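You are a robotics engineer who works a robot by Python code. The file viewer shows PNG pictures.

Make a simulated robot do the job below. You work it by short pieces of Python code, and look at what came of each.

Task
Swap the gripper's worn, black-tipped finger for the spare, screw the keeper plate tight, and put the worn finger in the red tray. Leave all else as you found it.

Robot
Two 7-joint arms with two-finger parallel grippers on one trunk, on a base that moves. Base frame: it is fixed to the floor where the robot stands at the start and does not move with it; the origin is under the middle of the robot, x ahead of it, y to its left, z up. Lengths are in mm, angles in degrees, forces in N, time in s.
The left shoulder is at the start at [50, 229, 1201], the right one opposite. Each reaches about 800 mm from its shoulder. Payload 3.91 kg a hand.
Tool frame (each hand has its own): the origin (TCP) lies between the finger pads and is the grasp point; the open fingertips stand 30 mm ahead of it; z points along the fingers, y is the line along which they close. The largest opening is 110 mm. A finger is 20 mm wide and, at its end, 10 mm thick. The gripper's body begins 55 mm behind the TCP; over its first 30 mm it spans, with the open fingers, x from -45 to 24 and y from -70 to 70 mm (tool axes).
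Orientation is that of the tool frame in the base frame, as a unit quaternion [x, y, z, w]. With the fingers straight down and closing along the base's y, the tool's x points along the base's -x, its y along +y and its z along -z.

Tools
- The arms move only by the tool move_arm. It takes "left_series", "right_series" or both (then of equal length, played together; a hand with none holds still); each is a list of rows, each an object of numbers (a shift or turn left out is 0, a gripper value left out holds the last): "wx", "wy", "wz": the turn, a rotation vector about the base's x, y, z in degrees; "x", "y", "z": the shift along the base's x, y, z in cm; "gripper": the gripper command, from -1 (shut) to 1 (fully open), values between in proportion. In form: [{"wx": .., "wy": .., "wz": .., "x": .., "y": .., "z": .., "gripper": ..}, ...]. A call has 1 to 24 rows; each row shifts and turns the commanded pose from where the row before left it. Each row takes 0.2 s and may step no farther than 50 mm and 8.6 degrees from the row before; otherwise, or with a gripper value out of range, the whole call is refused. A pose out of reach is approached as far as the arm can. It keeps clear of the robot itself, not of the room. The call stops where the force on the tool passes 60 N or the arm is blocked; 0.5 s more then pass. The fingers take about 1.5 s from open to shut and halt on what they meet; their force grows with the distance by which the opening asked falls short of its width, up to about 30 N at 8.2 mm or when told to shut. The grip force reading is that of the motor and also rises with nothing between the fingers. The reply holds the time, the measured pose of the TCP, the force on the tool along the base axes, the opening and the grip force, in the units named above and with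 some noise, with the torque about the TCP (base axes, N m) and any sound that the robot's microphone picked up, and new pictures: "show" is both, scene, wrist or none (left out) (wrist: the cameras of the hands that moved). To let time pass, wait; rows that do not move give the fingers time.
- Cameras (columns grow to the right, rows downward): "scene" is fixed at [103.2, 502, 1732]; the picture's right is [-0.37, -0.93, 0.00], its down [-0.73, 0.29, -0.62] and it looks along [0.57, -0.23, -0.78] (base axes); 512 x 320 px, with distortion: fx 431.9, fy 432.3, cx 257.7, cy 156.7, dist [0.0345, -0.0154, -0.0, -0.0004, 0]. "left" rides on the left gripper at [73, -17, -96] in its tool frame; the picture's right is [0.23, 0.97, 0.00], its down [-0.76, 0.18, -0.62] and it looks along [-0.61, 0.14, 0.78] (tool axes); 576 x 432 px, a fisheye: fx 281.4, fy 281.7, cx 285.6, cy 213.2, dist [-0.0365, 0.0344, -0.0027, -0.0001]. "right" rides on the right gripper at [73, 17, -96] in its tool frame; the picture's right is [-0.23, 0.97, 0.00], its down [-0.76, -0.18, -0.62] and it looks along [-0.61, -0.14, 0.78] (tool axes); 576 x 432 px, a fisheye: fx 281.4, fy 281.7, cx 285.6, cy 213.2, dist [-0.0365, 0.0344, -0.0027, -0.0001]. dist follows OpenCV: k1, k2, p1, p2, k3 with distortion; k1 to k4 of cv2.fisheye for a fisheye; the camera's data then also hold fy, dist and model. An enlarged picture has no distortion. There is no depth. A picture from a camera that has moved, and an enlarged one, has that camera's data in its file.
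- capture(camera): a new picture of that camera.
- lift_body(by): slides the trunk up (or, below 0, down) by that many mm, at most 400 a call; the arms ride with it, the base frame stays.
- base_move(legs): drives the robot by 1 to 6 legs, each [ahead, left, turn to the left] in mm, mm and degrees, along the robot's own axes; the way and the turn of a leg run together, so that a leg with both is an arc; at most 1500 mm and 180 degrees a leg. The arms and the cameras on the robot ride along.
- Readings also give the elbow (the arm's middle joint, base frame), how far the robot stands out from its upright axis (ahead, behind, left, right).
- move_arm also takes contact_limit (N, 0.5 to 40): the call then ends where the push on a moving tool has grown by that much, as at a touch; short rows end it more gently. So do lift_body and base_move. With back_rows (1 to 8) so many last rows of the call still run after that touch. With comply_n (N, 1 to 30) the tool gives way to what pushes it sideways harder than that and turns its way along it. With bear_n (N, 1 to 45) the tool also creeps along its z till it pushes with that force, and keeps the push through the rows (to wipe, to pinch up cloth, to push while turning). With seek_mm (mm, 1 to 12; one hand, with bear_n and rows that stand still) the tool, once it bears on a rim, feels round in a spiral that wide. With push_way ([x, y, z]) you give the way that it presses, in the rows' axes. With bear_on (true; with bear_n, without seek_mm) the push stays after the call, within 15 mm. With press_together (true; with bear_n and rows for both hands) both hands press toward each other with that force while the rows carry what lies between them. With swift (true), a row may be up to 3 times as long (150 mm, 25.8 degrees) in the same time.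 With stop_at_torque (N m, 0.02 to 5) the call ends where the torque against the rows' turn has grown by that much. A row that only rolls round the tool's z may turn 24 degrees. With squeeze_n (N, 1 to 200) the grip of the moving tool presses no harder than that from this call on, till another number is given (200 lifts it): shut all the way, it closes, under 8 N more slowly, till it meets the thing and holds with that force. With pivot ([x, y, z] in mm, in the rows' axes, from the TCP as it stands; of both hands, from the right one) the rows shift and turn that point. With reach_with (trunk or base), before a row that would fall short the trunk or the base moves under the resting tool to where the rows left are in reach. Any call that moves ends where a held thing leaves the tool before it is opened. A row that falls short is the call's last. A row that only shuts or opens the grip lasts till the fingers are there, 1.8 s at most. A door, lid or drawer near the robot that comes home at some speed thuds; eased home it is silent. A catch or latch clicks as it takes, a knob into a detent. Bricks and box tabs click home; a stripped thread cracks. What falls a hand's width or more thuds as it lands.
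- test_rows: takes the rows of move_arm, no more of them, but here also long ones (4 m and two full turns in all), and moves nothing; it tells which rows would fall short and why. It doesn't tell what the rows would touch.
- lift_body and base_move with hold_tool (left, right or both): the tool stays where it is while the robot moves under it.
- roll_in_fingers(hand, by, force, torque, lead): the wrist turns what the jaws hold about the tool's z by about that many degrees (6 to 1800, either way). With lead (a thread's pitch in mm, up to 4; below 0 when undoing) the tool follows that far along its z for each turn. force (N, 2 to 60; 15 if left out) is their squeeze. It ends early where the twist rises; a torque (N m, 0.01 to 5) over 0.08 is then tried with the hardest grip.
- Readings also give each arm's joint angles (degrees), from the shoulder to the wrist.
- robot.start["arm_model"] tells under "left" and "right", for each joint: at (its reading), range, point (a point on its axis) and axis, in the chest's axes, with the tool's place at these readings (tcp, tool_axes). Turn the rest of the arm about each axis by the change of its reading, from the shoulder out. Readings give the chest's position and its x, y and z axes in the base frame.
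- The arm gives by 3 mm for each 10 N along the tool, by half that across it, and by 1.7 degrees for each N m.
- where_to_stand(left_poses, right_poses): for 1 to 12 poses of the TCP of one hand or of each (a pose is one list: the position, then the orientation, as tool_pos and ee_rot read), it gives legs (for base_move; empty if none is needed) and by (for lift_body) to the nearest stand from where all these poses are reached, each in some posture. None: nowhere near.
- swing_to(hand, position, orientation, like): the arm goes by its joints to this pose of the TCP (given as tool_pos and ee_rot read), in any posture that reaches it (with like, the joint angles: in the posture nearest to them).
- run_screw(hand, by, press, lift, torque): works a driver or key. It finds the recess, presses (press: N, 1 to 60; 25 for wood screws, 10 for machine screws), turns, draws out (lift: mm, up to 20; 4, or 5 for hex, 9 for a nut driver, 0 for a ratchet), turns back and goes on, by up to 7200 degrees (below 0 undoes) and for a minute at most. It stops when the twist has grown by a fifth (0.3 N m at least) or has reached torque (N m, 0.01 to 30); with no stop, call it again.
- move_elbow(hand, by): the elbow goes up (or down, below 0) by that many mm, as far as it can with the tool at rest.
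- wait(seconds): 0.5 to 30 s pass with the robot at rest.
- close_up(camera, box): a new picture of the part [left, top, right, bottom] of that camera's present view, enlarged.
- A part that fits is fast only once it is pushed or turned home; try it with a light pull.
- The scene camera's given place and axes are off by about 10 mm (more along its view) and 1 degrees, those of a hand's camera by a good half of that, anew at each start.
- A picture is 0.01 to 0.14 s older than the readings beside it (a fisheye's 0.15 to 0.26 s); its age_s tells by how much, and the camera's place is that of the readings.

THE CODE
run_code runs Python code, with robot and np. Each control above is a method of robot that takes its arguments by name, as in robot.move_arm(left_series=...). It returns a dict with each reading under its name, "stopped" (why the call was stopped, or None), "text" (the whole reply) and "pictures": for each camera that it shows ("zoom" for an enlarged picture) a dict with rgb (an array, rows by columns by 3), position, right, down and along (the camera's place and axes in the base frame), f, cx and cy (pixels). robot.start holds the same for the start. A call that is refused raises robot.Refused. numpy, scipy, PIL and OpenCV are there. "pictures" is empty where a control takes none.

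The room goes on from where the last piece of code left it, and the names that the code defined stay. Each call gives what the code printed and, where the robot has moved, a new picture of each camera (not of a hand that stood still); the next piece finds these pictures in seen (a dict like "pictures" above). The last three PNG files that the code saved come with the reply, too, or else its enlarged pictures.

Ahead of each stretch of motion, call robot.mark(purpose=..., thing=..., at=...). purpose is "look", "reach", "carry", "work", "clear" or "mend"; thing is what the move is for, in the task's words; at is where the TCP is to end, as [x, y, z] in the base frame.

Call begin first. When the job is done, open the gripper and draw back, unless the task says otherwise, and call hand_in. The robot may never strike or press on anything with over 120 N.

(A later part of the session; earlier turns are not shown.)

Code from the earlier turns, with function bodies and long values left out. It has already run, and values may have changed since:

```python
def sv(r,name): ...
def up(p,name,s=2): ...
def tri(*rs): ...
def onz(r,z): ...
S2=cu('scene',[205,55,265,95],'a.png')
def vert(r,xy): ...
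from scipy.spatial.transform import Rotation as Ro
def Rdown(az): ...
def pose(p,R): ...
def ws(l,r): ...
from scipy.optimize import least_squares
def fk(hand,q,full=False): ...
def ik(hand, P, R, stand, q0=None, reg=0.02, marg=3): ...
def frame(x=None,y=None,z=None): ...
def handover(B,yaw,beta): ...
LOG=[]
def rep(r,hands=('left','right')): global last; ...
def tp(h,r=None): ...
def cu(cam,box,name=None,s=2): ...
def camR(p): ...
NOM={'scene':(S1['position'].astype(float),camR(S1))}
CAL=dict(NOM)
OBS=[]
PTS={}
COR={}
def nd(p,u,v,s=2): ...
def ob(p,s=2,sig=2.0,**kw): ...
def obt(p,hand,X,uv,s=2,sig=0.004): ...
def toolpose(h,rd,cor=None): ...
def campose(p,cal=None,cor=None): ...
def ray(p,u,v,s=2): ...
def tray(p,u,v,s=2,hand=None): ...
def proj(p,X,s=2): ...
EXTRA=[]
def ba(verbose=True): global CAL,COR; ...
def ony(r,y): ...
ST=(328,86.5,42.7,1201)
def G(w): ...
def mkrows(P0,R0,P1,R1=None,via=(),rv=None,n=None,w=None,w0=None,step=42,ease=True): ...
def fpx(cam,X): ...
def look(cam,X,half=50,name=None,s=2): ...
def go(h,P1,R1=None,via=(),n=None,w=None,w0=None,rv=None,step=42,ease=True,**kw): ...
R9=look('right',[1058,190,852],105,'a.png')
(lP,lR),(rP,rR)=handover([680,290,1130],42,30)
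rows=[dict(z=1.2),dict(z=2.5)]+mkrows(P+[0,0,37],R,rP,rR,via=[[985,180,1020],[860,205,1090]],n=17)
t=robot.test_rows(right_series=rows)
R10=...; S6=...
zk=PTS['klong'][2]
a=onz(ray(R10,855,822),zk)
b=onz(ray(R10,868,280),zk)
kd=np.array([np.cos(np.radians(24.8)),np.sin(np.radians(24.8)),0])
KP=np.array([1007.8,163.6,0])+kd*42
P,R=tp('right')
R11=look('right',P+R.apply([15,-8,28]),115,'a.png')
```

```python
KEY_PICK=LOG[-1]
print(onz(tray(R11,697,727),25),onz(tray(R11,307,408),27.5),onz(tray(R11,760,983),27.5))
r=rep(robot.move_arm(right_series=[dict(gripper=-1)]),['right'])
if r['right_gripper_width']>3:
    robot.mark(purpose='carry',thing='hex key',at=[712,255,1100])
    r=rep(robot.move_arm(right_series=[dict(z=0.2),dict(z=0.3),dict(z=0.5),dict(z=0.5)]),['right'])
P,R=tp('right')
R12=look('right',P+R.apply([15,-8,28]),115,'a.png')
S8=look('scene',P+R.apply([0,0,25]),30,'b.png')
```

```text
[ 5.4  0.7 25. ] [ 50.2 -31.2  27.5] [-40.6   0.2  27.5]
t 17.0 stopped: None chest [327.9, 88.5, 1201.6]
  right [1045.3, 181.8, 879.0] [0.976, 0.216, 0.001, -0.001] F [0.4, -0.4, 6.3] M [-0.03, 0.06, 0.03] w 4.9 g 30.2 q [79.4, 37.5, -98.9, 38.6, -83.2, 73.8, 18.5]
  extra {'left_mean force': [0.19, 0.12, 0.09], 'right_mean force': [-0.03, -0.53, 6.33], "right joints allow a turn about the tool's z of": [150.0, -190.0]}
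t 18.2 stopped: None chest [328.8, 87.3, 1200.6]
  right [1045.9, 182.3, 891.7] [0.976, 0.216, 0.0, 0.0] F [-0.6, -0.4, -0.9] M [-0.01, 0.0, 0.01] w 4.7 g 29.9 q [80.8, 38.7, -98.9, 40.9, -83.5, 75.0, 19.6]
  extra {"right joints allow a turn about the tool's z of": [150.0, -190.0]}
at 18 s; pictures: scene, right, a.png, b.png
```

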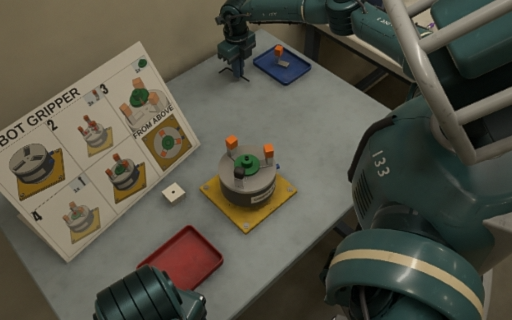

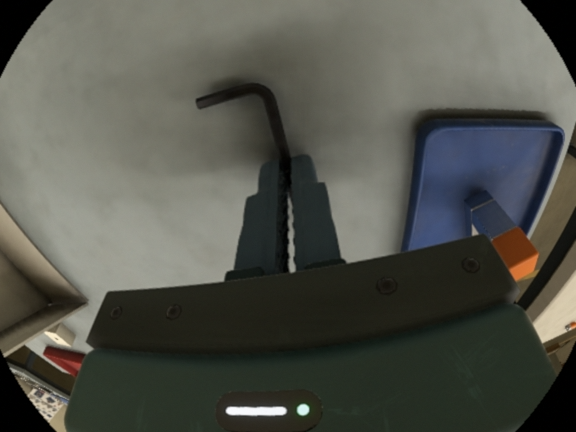

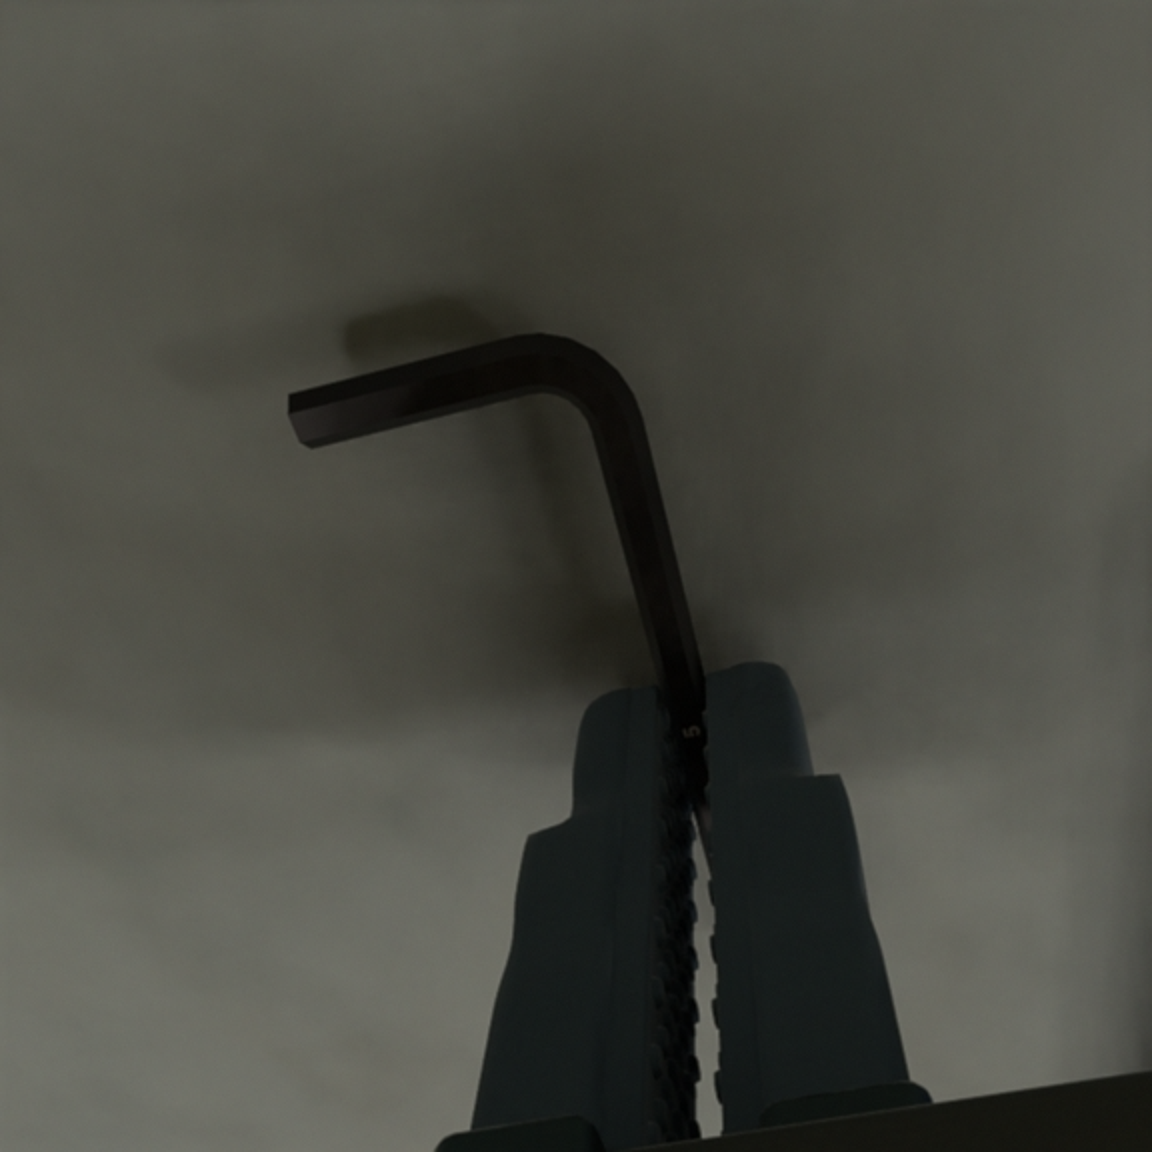

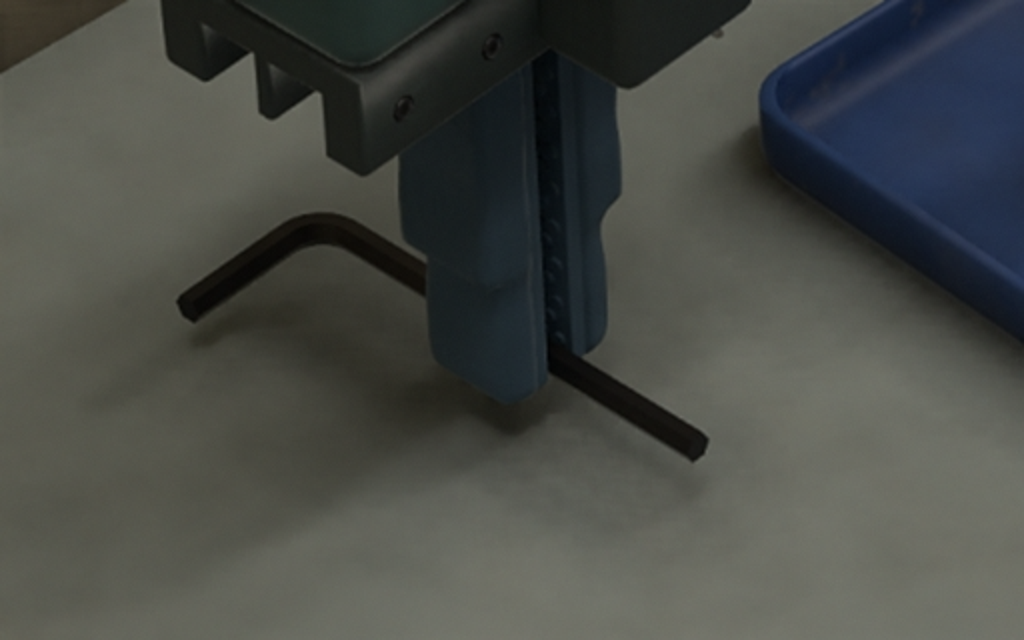

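```python
B=np.array([680,290,1125.]);rP=B-rR.apply([49.5,0,27.5])
P,R=tp('right')
rows=mkrows(P,R,rP,rR,via=[[1005,185,980],[870,205,1080]],n=18)
t=robot.test_rows(right_series=rows);print(t['text'])
if 'every row' in t['text']:
    robot.mark(purpose='carry',thing='hex key',at=[float(x) for x in rP])
    r=rep(robot.move_arm(right_series=rows),['right'])
    P,R=tp('right');print(rP,(R*rR.inv()).as_rotvec(degrees=True))
    R13=look('right',P+R.apply([15,-8,28]),115,'a.png')
    S9=look('scene',P+R.apply([5,-8,28]),50,'b.png')
```

```text
every row is in reach
t 22.2 stopped: None chest [328.7, 87.3, 1200.8]
  right [713.2, 255.1, 1097.3] [0.351, 0.791, 0.204, -0.458] F [0.4, -1.2, -0.1] M [-0.01, 0.0, 0.0] w 4.7 g 30.1 q [76.2, 68.9, -75.7, 117.2, -46.7, 52.1, -57.5]
  extra {"right joints allow a turn about the tool's z of": [260.0, -120.0]}
[ 712.49679536  253.90865239 1095.88174251] [0.17548927 0.06479984 0.1021295 ]
at 22 s; pictures: scene, right, a.png, b.png
```

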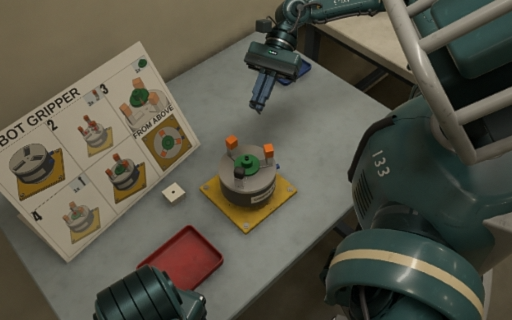

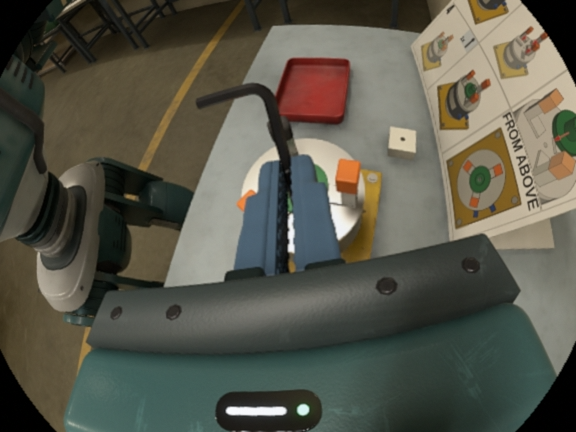

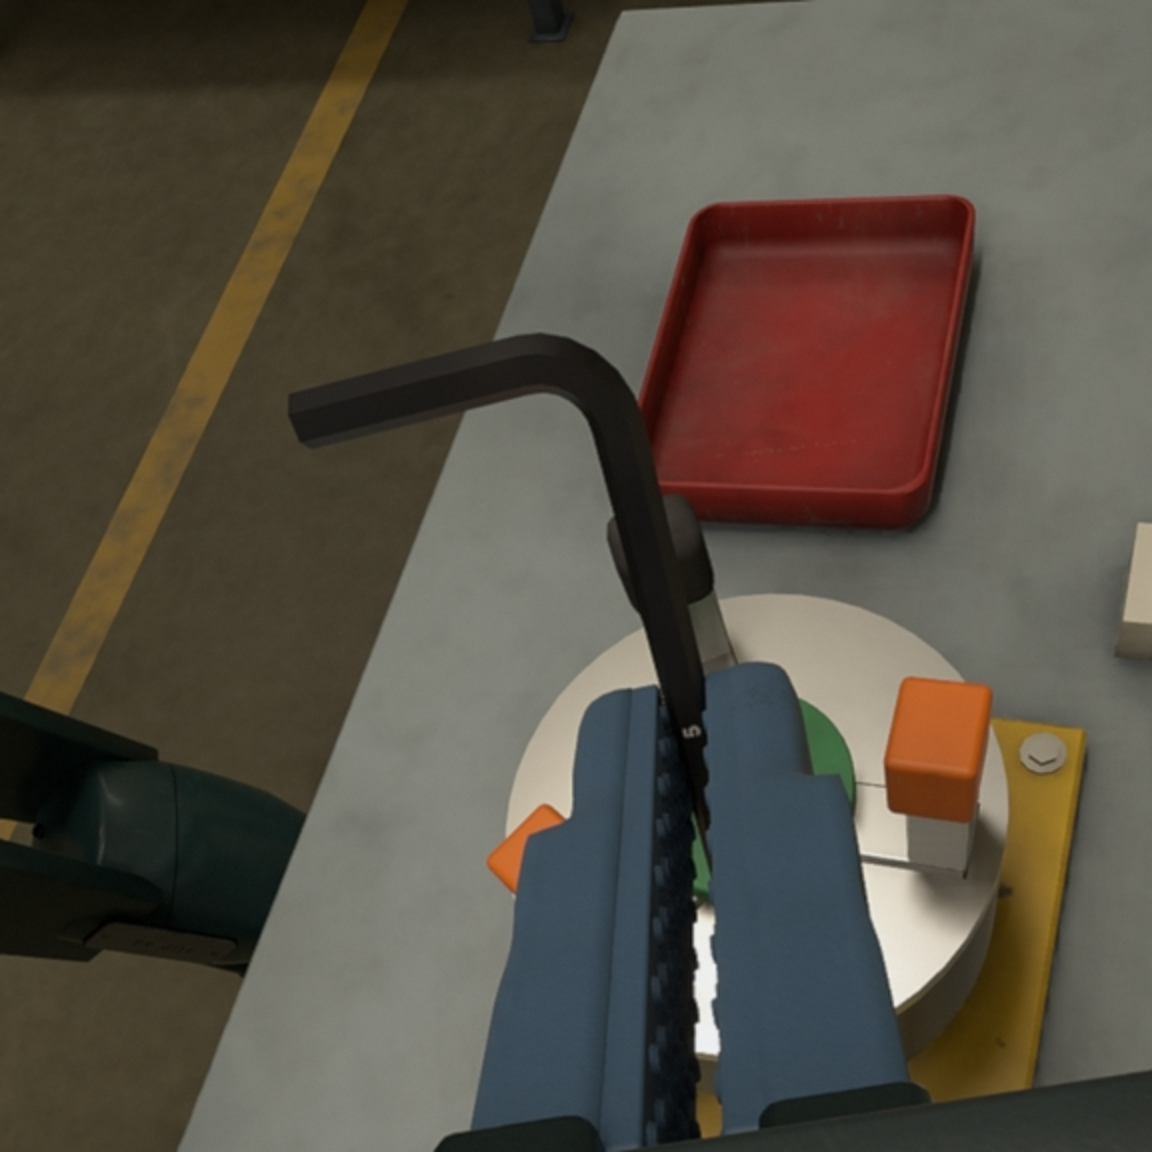

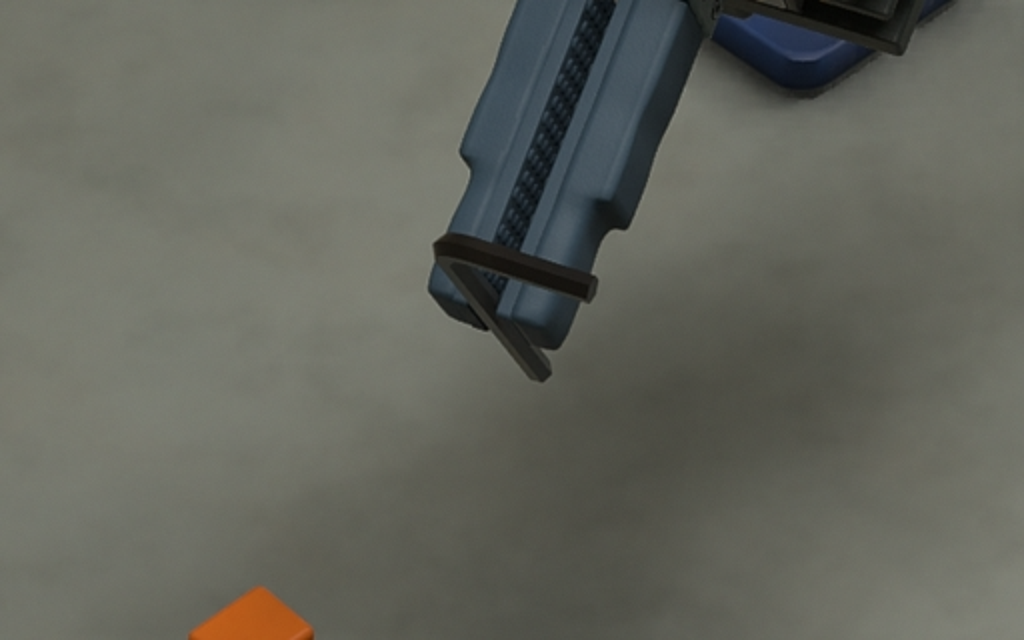

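```python
R14=look('right',[705,445,868],50,'c.png')
pre=B-lR.apply([0,0,85])
q1,e,_=ik('left',pre,lR,ST,np.array([82,12,-62,100,88,-87,85.]));print(q1,e)
q0=np.array(last['left_joint angles']);Rc=Ro.from_euler('z',ST[2],degrees=True)
for s in np.linspace(0,1,11):
    p,T=fk('left',q0+(q1-q0)*s);p=Rc.apply(p+T[:,2]*30)+[ST[0],ST[1],ST[3]];print(p.round(0),np.linalg.norm(p-B).round(0))
print(tri(tray(R13,298,419),tray(S9,593,289,hand='right')),ony(tray(S9,541,371,hand='right'),0))
```

```text
[ 87.  15. -56. 100.  96. -93.  85.] 0.0
[ 272.  560. 1121.] 489.0
[ 302.  566. 1109.] 468.0
[ 340.  567. 1101.] 439.0
[ 383.  562. 1097.] 404.0
[ 430.  550. 1098.] 361.0
[ 479.  529. 1105.] 313.0
[ 526.  500. 1117.] 260.0
[ 570.  462. 1131.] 204.0
[ 609.  415. 1147.] 146.0
[ 640.  363. 1161.] 91.0
[ 662.  306. 1172.] 52.0
(array([ 49.2, -33.6,  27.1]), [1.1, 1.1]) [-50.4   0.   25.6]
at 22 s; pictures: c.png
```

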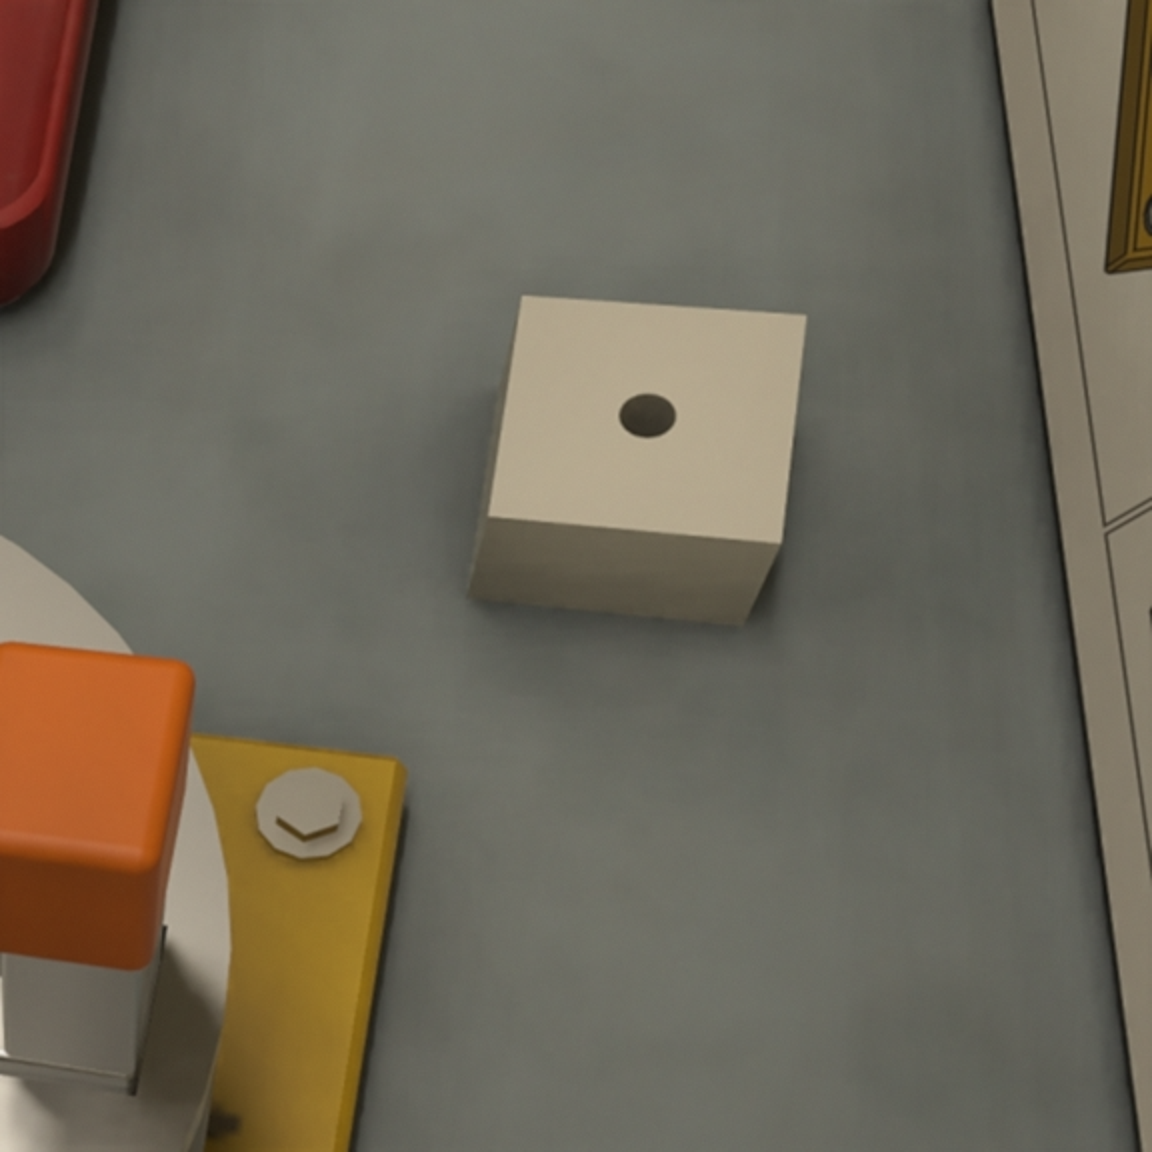

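```python
ob(R14,hole=(647,415),kFL=(522,296),kBL=(806,315),kBR=(781,542),kFR=(489,516),bBL=(309,813),pA=(167,926))
robot.mark(purpose='reach',thing='hex key',at=[float(x) for x in B])
r=rep(robot.swing_to(hand='left',position=[float(x) for x in pre],orientation=[float(x) for x in lR.as_quat()],like=[float(x) for x in q1]))
P,R=tp('right')
L3=look('left',P+R.apply([15,-8,28]),70,'a.png')
R15=look('right',P+R.apply([15,-8,28]),115,'b.png')
L4=look('left',PTS['screw'],70,'c.png')
```

```text
t 25.7 stopped: None chest [328.7, 88.7, 1201.5]
  left [651.1, 321.6, 1199.0] [-0.347, 0.902, -0.24, 0.093] F [0.4, -0.1, 0.1] M [0.02, 0.0, 0.0] w 110.1 g 0.0 q [99.2, 21.0, -70.7, 99.7, 107.0, -80.9, 82.3]
  right [713.7, 255.4, 1097.1] [0.352, 0.791, 0.203, -0.457] F [-0.4, -0.1, -0.7] M [0.02, 0.0, -0.01] w 4.7 g 29.6 q [77.5, 68.9, -77.0, 117.1, -46.1, 52.0, -57.8]
at 26 s; pictures: scene, left, a.png, b.png, c.png
```

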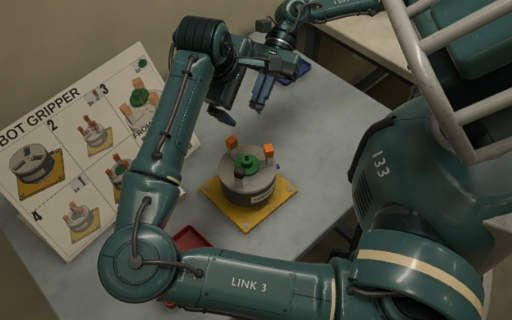

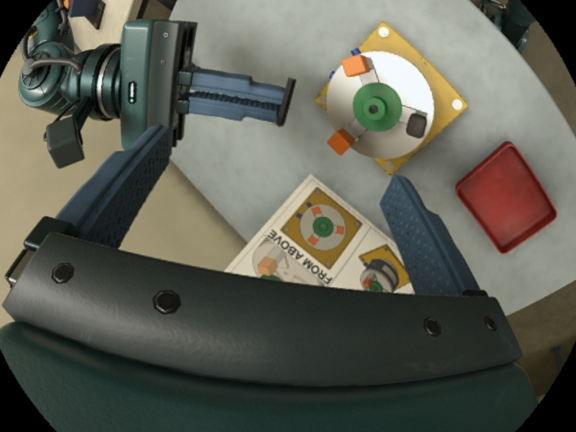

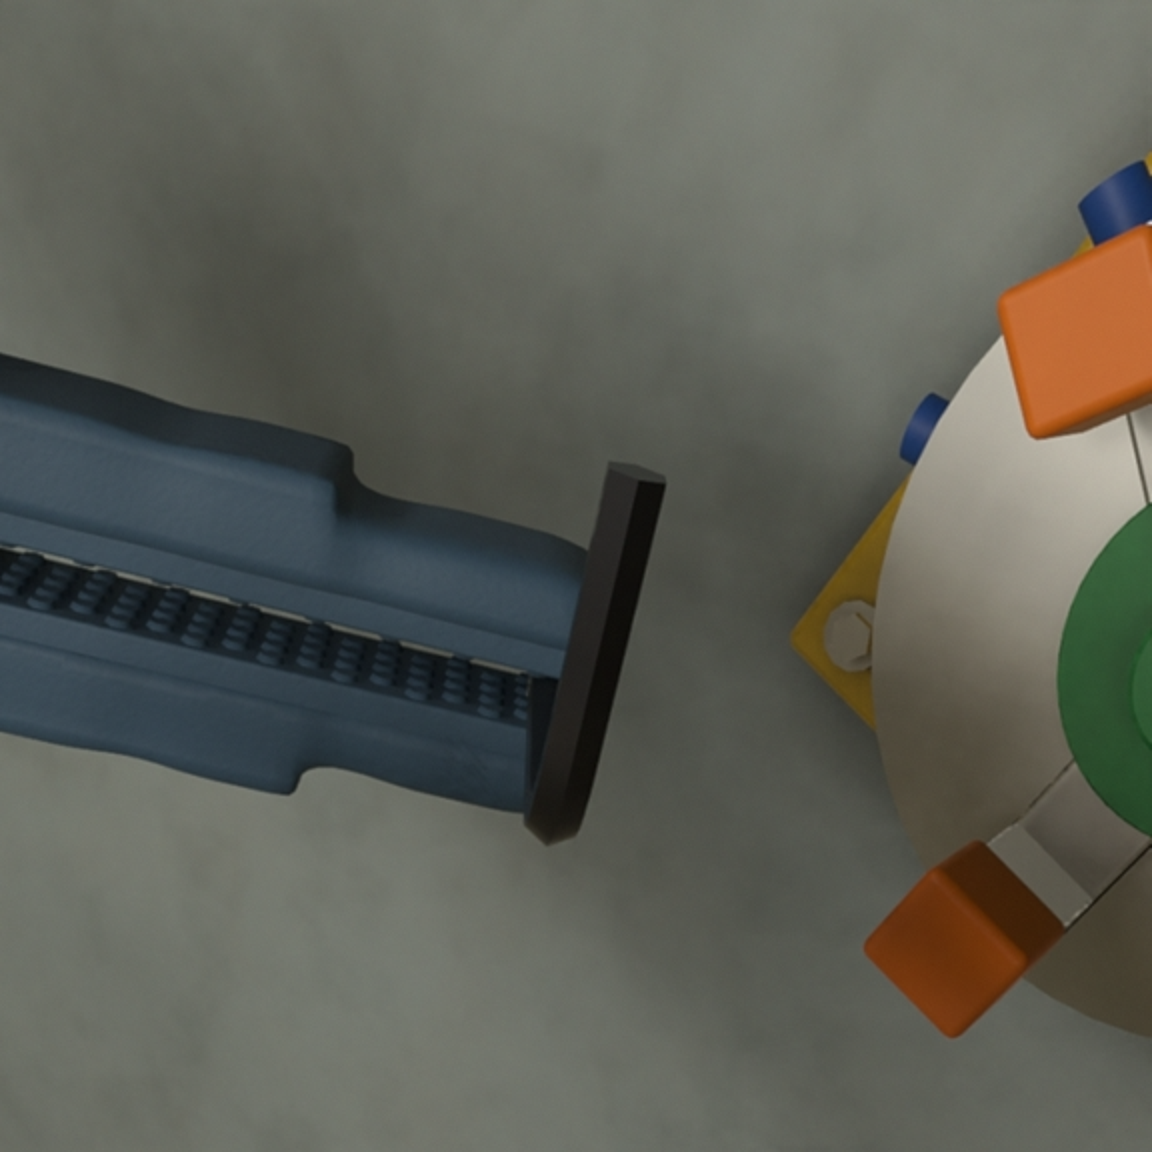

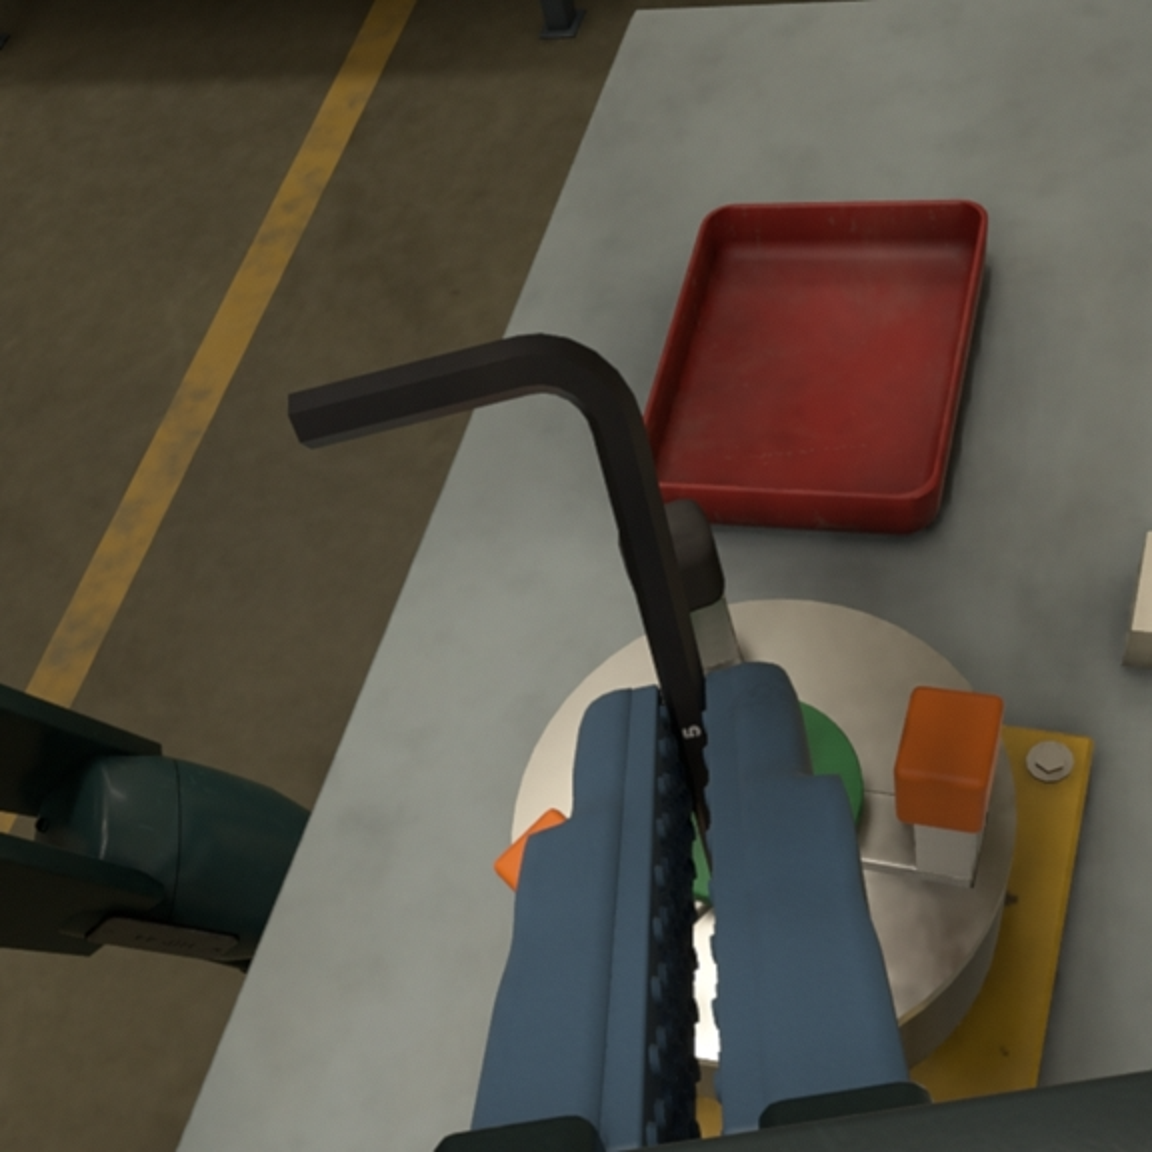

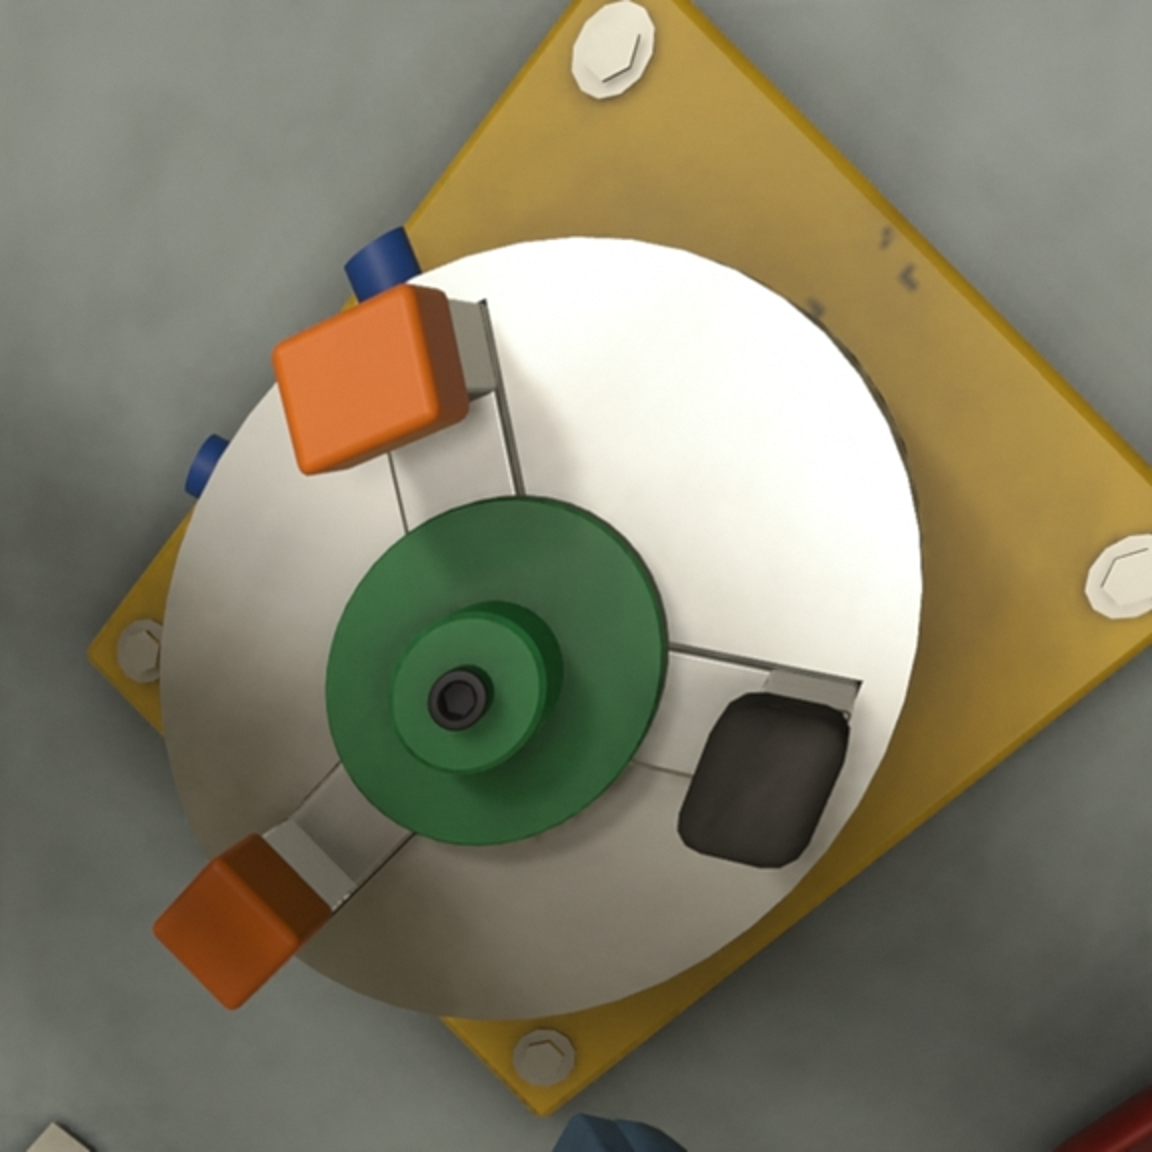

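```python
ob(L4,screw=(458,700),bFR=(613,49),bBL=(544,1058),pB=(486,299),pW1=(862,680))
ob(L3,sig=3,R_ks=(636,473));ob(R15,sig=3,R_ks=(303,419),bBL=(1050,762));ob(S9,sig=3,R_ks=(593,289))
ob(R13,sig=3,R_ks=(303,419))
ba()
P,R=toolpose('right',last);PL,RL=toolpose('left',last)
print('long arm in right tool',onz(tray(R15,622,430),27.3),onz(tray(R15,679,670),27.3),'short',onz(tray(R15,520,366),27.3))
print('left view of bend plane',ony(tray(L3,549,845,hand='right'),2.9),ony(tray(L3,528,700,hand='right'),0))
print('rel rot',(RL*(R*rR.inv()*lR).inv()).as_rotvec(degrees=True),'B in left',RL.inv().apply(P+R.apply([49.5,0,27.3])-PL))
```

```text
scene [ 3.8  8.9 -1.2 -3.7  3.8 22. ] +- [1.7 1.9 2.3 1.9 1.9 1.7]
left [-10.5   1.5   9.8  -2.1  15.1  -0.3] +- [0.5 0.5 0.6 2.1 1.8 1.8]
right [ 0.3 -3.2 -1.5  2.8  5.  -1.9] +- [0.5 0.4 0.6 2.  1.6 1.8]
rms 0.69 []
R_ks [ 49.5 -32.9  27. ] [0.4 0.4 0.6]
bBL [699.3 403.6 863.9] [0.5 0.5 0.8]
bFL [564.1 354.  863.9] [0.6 0.5 0.8]
bFR [613.1 219.2 863.9] [0.6 0.5 0.8]
heel [1051.    61.4  865.1] [0.6 0.7 0.9]
hole [711.5 480.4 873.7] [0.6 0.6 0.9]
kBL [723.3 506.2 873.7] [0.7 0.6 1. ]
kBR [737.1 468.6 873.7] [0.7 0.6 0.9]
kFL [685.9 492.2 873.5] [0.6 0.6 1. ]
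kFR [699.7 454.8 873.5] [0.6 0.5 0.9]
klong [1010.5  166.3  852.6] [0.6 0.5 0.9]
kmark [1053.1  186.5  855.1] [0.6 0.5 1. ]
kshort [1079.8  235.1  852.7] [0.6 0.5 0.9]
pA [706.9 340.4 949.8] [0.5 0.4 0.7]
pB [635.8 256.  949.8] [0.5 0.4 0.7]
pW1 [604.9 340.4 949.8] [0.5 0.4 0.7]
pW2 [617.8 355.8 949.8] [0.5 0.5 0.7]
screw [655.9 311.1 984.2] [0.5 0.4 0.9]
toe1 [1020.    35.2  865.1] [0.7 0.7 0.9]
toe2 [1032.    20.9  865.1] [1.  0.8 1. ]
('left', 0.0) [-0.   0.1 -0.   0.4  0.2  0.6]
('left', 2.5) [ 0.1 -0.   0.2 -0.3 -1.3  0.1]
('left', 25.7) [-0.3  0.2  0.   0.7  1.2 -0.6]
('right', 0.0) [-0.1 -0.2 -0.2 -2.   0.9 -0.2]
('right', 2.5) [-0.   0.5 -0.2 -0.8  3.3 -2.7]
('right', 7.7) [-0.2  0.4  0.8  2.1  1.7 16.7]
('right', 10.9) [ 0.2  0.2 -0.2  0.1 -0.1 -0.2]
('right', 22.2) [ 0.8 -1.4 -0.2 -2.7 -3.7 -9.3]
('right', 25.7) [-0.3 -0.4  0.   0.4  0.4  0.7]
long arm in right tool [40.8 -0.  27.3] [11.9 -0.4 27.3] short [49.3 -8.7 27.3]
left view of bend plane [42.2  2.9 27.6] [ 8.   0.  24.4]
rel rot [ 0.20028122  0.0727571  -0.01103421] B in left [-1.59772858 -1.42461329 84.45566518]
at 26 s; pictures: none, as the robot has not moved
```

```python
import inspect
LOOSE={('right',7.7):8,('right',22.2):8,('right',2.5):2,('left',2.5):2}
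def ba(verbose=True):
    global CAL,COR
    names=sorted({o[1] for o in OBS if isinstance(o[1],str)})
    for n in names:
        if n not in PTS:
            rs=[]
            for p,m,d,_ in OBS:
                if isinstance(m,str) and m==n:
                    o,R=campose(p);dd=R.apply(d)
                    if n[:2] in('L_','R_'):
                        P,T=toolpose('left' if n[0]=='L' else 'right',p['rd']);o,dd=T.inv().apply(o-P),T.inv().apply(dd)
                    rs.append((o,dd))
            PTS[n]=tri(*rs)[0]
    keys=set()
    for p,n,_,_ in OBS:
        if p['cam']!='scene': keys.add((p['cam'],p['rd']['time_s']))
        if not isinstance(n,str): keys.add((n[0],p['rd']['time_s']))
        elif n[:2] in('L_','R_'): keys.add(('left' if n[0]=='L' else 'right',p['rd']['time_s']))
    keys=sorted(keys);cams=['scene','left','right']
    rds={p['rd']['time_s']:p['rd'] for p,_,_,_ in OBS}
    T0={k:tp(k[0],rds[k[1]]) for k in keys};T0={k:(v[0],v[1].as_matrix()) for k,v in T0.items()}
    def un(x):
        cal={c:(NOM[c][0]+x[6*i:6*i+3],NOM[c][1]*Ro.from_rotvec(x[6*i+3:6*i+6]/1000)) for i,c in enumerate(cams)}
        cor={k:x[18+6*i:24+6*i] for i,k in enumerate(keys)};o=18+6*len(keys)
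        return cal,cor,{n:x[o+3*i:o+3*i+3] for i,n in enumerate(names)}
    def f(x):
        cal,cor,pts=un(x);res=[]
        M=Ro.from_rotvec(np.array([cor[k][3:] for k in keys])/1000).as_matrix()
        TP={k:(T0[k][0]+cor[k][:3],M[i]@T0[k][1]) for i,k in enumerate(keys)}
        CM={c:(v[0],v[1].as_matrix()) for c,v in cal.items()}
        for p,n,d,sg in OBS:
            t=p['rd']['time_s']
            if not isinstance(n,str): P,R=TP[(n[0],t)];X=P+R@n[1]
            elif n[:2] in('L_','R_'): P,R=TP[('left' if n[0]=='L' else 'right',t)];X=P+R@pts[n]
            else: X=pts[n]
            if p['cam']!='scene': P,R=TP[(p['cam'],t)];X=R.T@(X-P)
            c,R=CM[p['cam']];e=R.T@(X-c);res.append((e/np.sqrt(e@e)-d)/sg)
        res+=[x[:3]/12,x[3:6]/15,x[6:9]/6,x[9:12]/9,x[12:15]/6,x[15:18]/9]
        for k in keys: l=LOOSE.get(k,1);res+=[cor[k][:3]/0.55/l,cor[k][3:]/1.5/l]
        for e in EXTRA: res.append(np.atleast_1d(e(pts)))
        return np.concatenate(res)
    x0=np.r_[np.concatenate([np.r_[CAL[c][0]-NOM[c][0],(NOM[c][1].inv()*CAL[c][1]).as_rotvec()*1000] for c in cams]),np.concatenate([COR.get(k,np.zeros(6)) for k in keys]),np.concatenate([PTS[n] for n in names])]
    s=least_squares(f,x0,loss='soft_l1',f_scale=2,max_nfev=12)
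    CAL,COR,pts=un(s.x);PTS.update(pts)
    sd=np.sqrt(np.diag(np.linalg.pinv(s.jac.T@s.jac)))
    for i,c in enumerate(cams): print(c,s.x[6*i:6*i+6].round(1),'+-',sd[6*i:6*i+6].round(1))
    e=np.linalg.norm(s.fun[:3*len(OBS)].reshape(-1,3),axis=1)
    print('rms',np.sqrt((e**2).mean()).round(2),[(o[0]['cam'],o[0]['rd']['time_s'],o[1],round(float(x),1)) for o,x in zip(OBS,e) if x>2.5])
    if verbose:
        o=18+6*len(keys)
        for i,n in enumerate(names):
            if verbose is True or n in verbose: print(n,PTS[n].round(1),sd[o+3*i:o+3*i+3].round(1))
        for k in keys:
            if verbose is True or k[1]==LOG[-1]['time_s']: print(k,COR[k].round(1))
ba(['R_ks','screw','klong','pA'])
P,R=toolpose('right',last)
RLt=frame(y=R.apply([0,0,1]),z=R.apply([-1,0,0]));Bw=P+R.apply([49.4,0,27.2])
tgt=Bw-RLt.apply([-0.7,0,-4])
PL,RL=toolpose('left',last)
rows=mkrows(PL,RL,tgt,RLt,n=7,w=22)+[dict(z=0)]
t=robot.test_rows(left_series=rows);print(t['text'])
if 'every row' in t['text']:
    r=rep(robot.move_arm(left_series=rows))
    L5=look('left',Bw+RLt.apply([10,0,15]),80,'a.png')
    R16=look('right',Bw+RLt.apply([8,0,15]),100,'b.png')
    PL,RL=tp('left');P,R=tp('right');print('B in left',RL.inv().apply(P+R.apply([49.4,0,27.2])-PL),RL.inv().apply(R.apply([-1,0,0])))
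```

```text
scene [ 3.6  9.4 -3.1 -2.2  4.3 21.3] +- [2.3 2.3 2.8 2.7 2.2 2.1]
left [-10.8   1.6  10.2  -1.5  14.8  -0.3] +- [0.5 0.5 0.6 2.3 2.2 2.3]
right [-0.4 -2.7 -0.7  5.3  2.3 -1.6] +- [0.6 0.5 0.7 3.  1.9 2.2]
rms 0.53 []
R_ks [ 49.3 -32.5  27.6] [0.5 0.4 0.7]
klong [1010.8  166.3  852.6] [0.9 0.6 1.2]
pA [707.1 340.  949.1] [0.7 0.5 0.9]
screw [656.4 310.9 983.2] [0.6 0.5 1. ]
('left', 25.7) [-0.3  0.3 -0.1  0.1  0.6 -0.4]
('right', 25.7) [-0.1 -1.   0.   0.  -0.2  0.2]
every row is in reach
t 27.5 stopped: None chest [328.9, 88.6, 1201.5]
  left [681.9, 287.9, 1123.3] [-0.345, 0.902, -0.243, 0.095] F [-0.3, 0.1, -0.1] M [0.01, 0.02, -0.01] w 21.7 g 0.1 q [92.4, 15.4, -76.8, 100.2, 97.2, -73.0, 84.9]
  right [713.6, 254.2, 1097.7] [0.351, 0.791, 0.202, -0.458] F [-0.2, 0.4, -0.2] M [0.02, 0.02, 0.01] w 4.7 g 29.8 q [77.5, 68.9, -77.0, 117.1, -46.2, 51.9, -57.8]
  extra {"left joints allow a turn about the tool's z of": [250.0, -90.0]}
B in left [-0.90180538 -0.15327615 -4.14331584] [0.00240447 0.00575294 0.99998056]
at 28 s; pictures: scene, left, a.png, b.png
```

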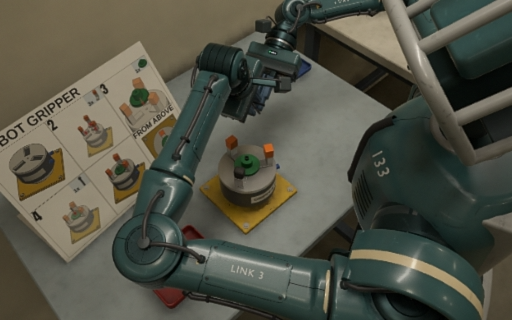

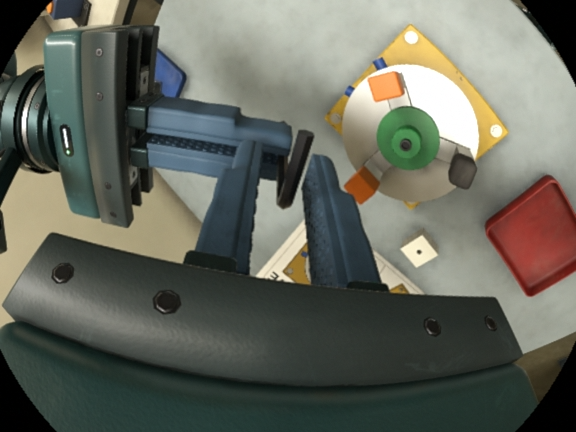

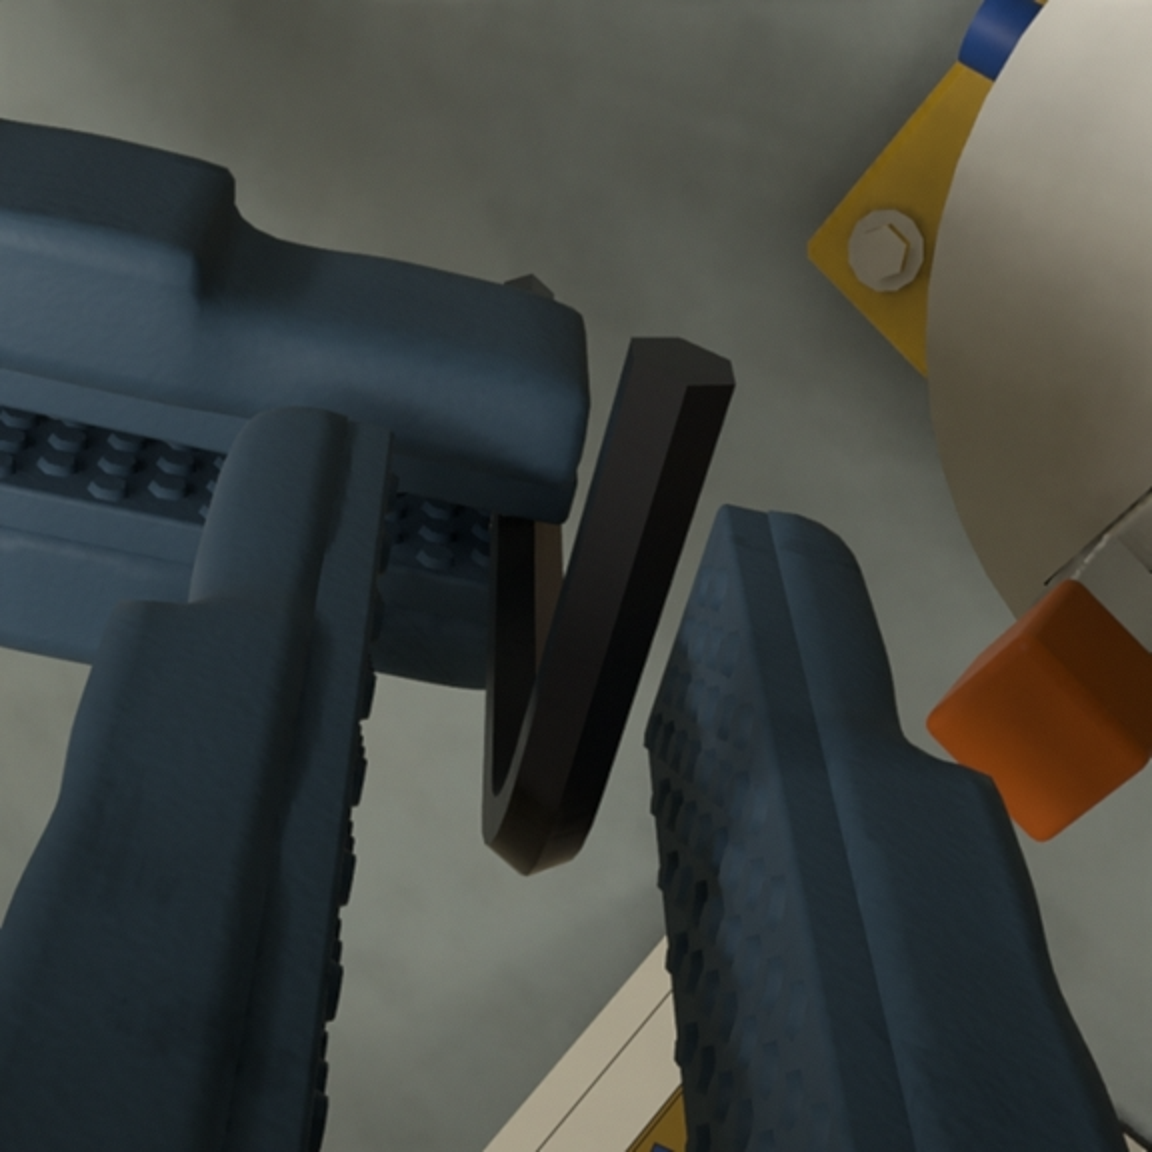

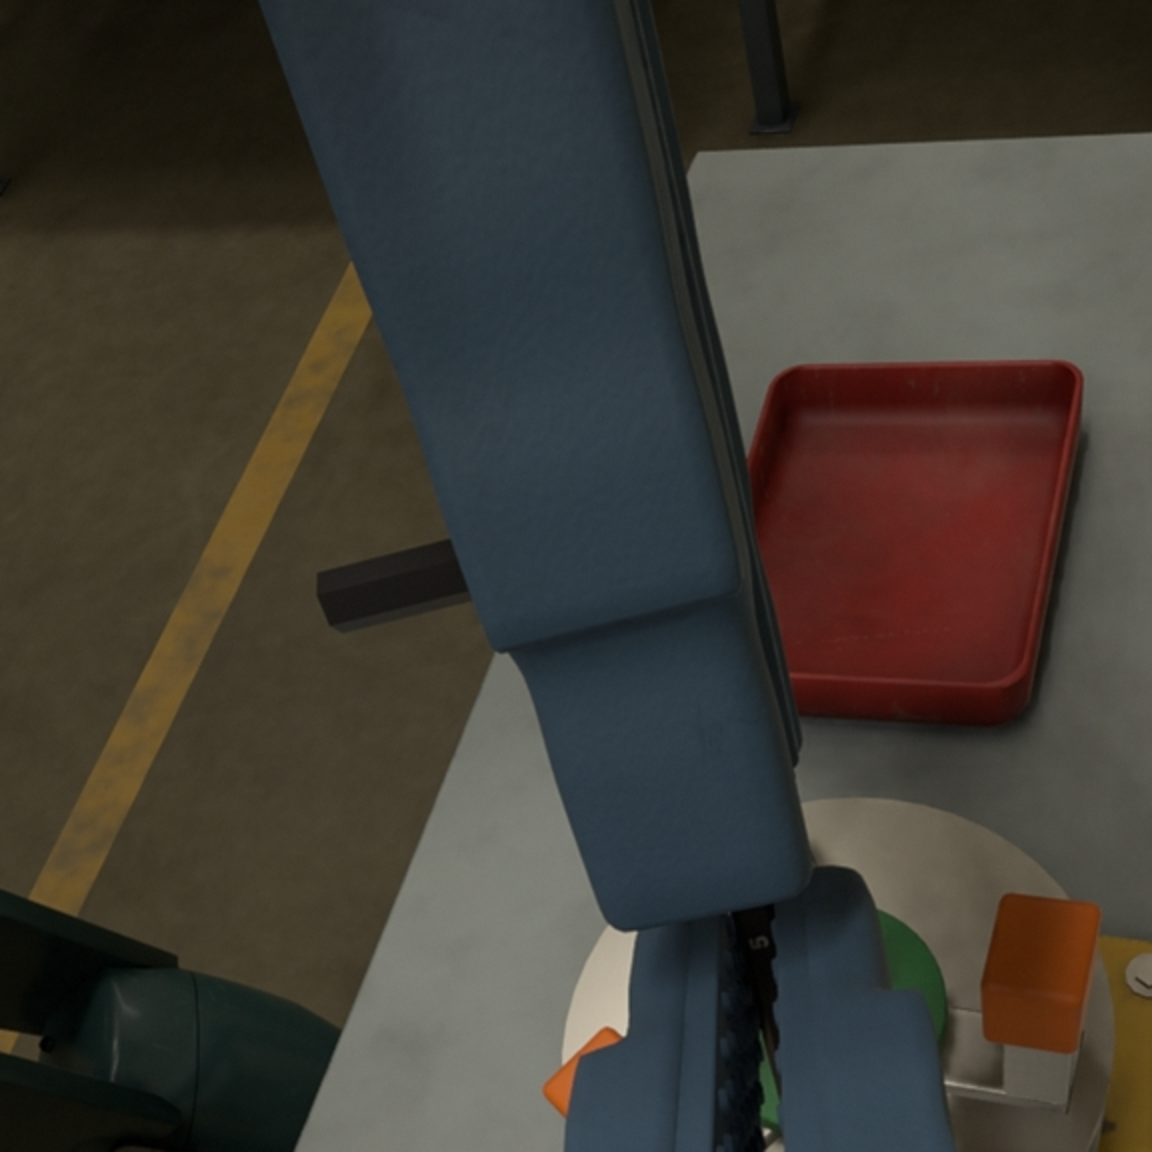

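```python
L6=look('left',PTS['screw'],75,'a.png')
print(tri(tray(L5,682,363),tray(R16,333,599,hand='left')))
def onx(r,x): o,d=r;return (o+d*(x-o[0])/d[0]).round(1)
print('long arm front edge',onx(tray(L5,534,530),2),onx(tray(L5,533,274),2),ony(tray(L5,533,274),0),'top edge',onz(tray(L5,687,387),-7),onz(tray(L5,560,790),-7))
print('right pad edge in left',onz(tray(L5,0,418),35.3),onz(tray(L5,562,522),35.3))
```

```text
(array([31.4, -0.2, -4.2]), [0.1, 0.1])
long arm front edge [ 2.   0.1 35.3] [ 2.   0.4 88.1] [ 3.5  0.  83.8] top edge [31.6 -0.3 -7. ] [ 8.6 -0.5 -7. ]
right pad edge in left [  1.7 -38.3  35.3] [ 3.1  1.9 35.3]
at 28 s; pictures: a.png
```

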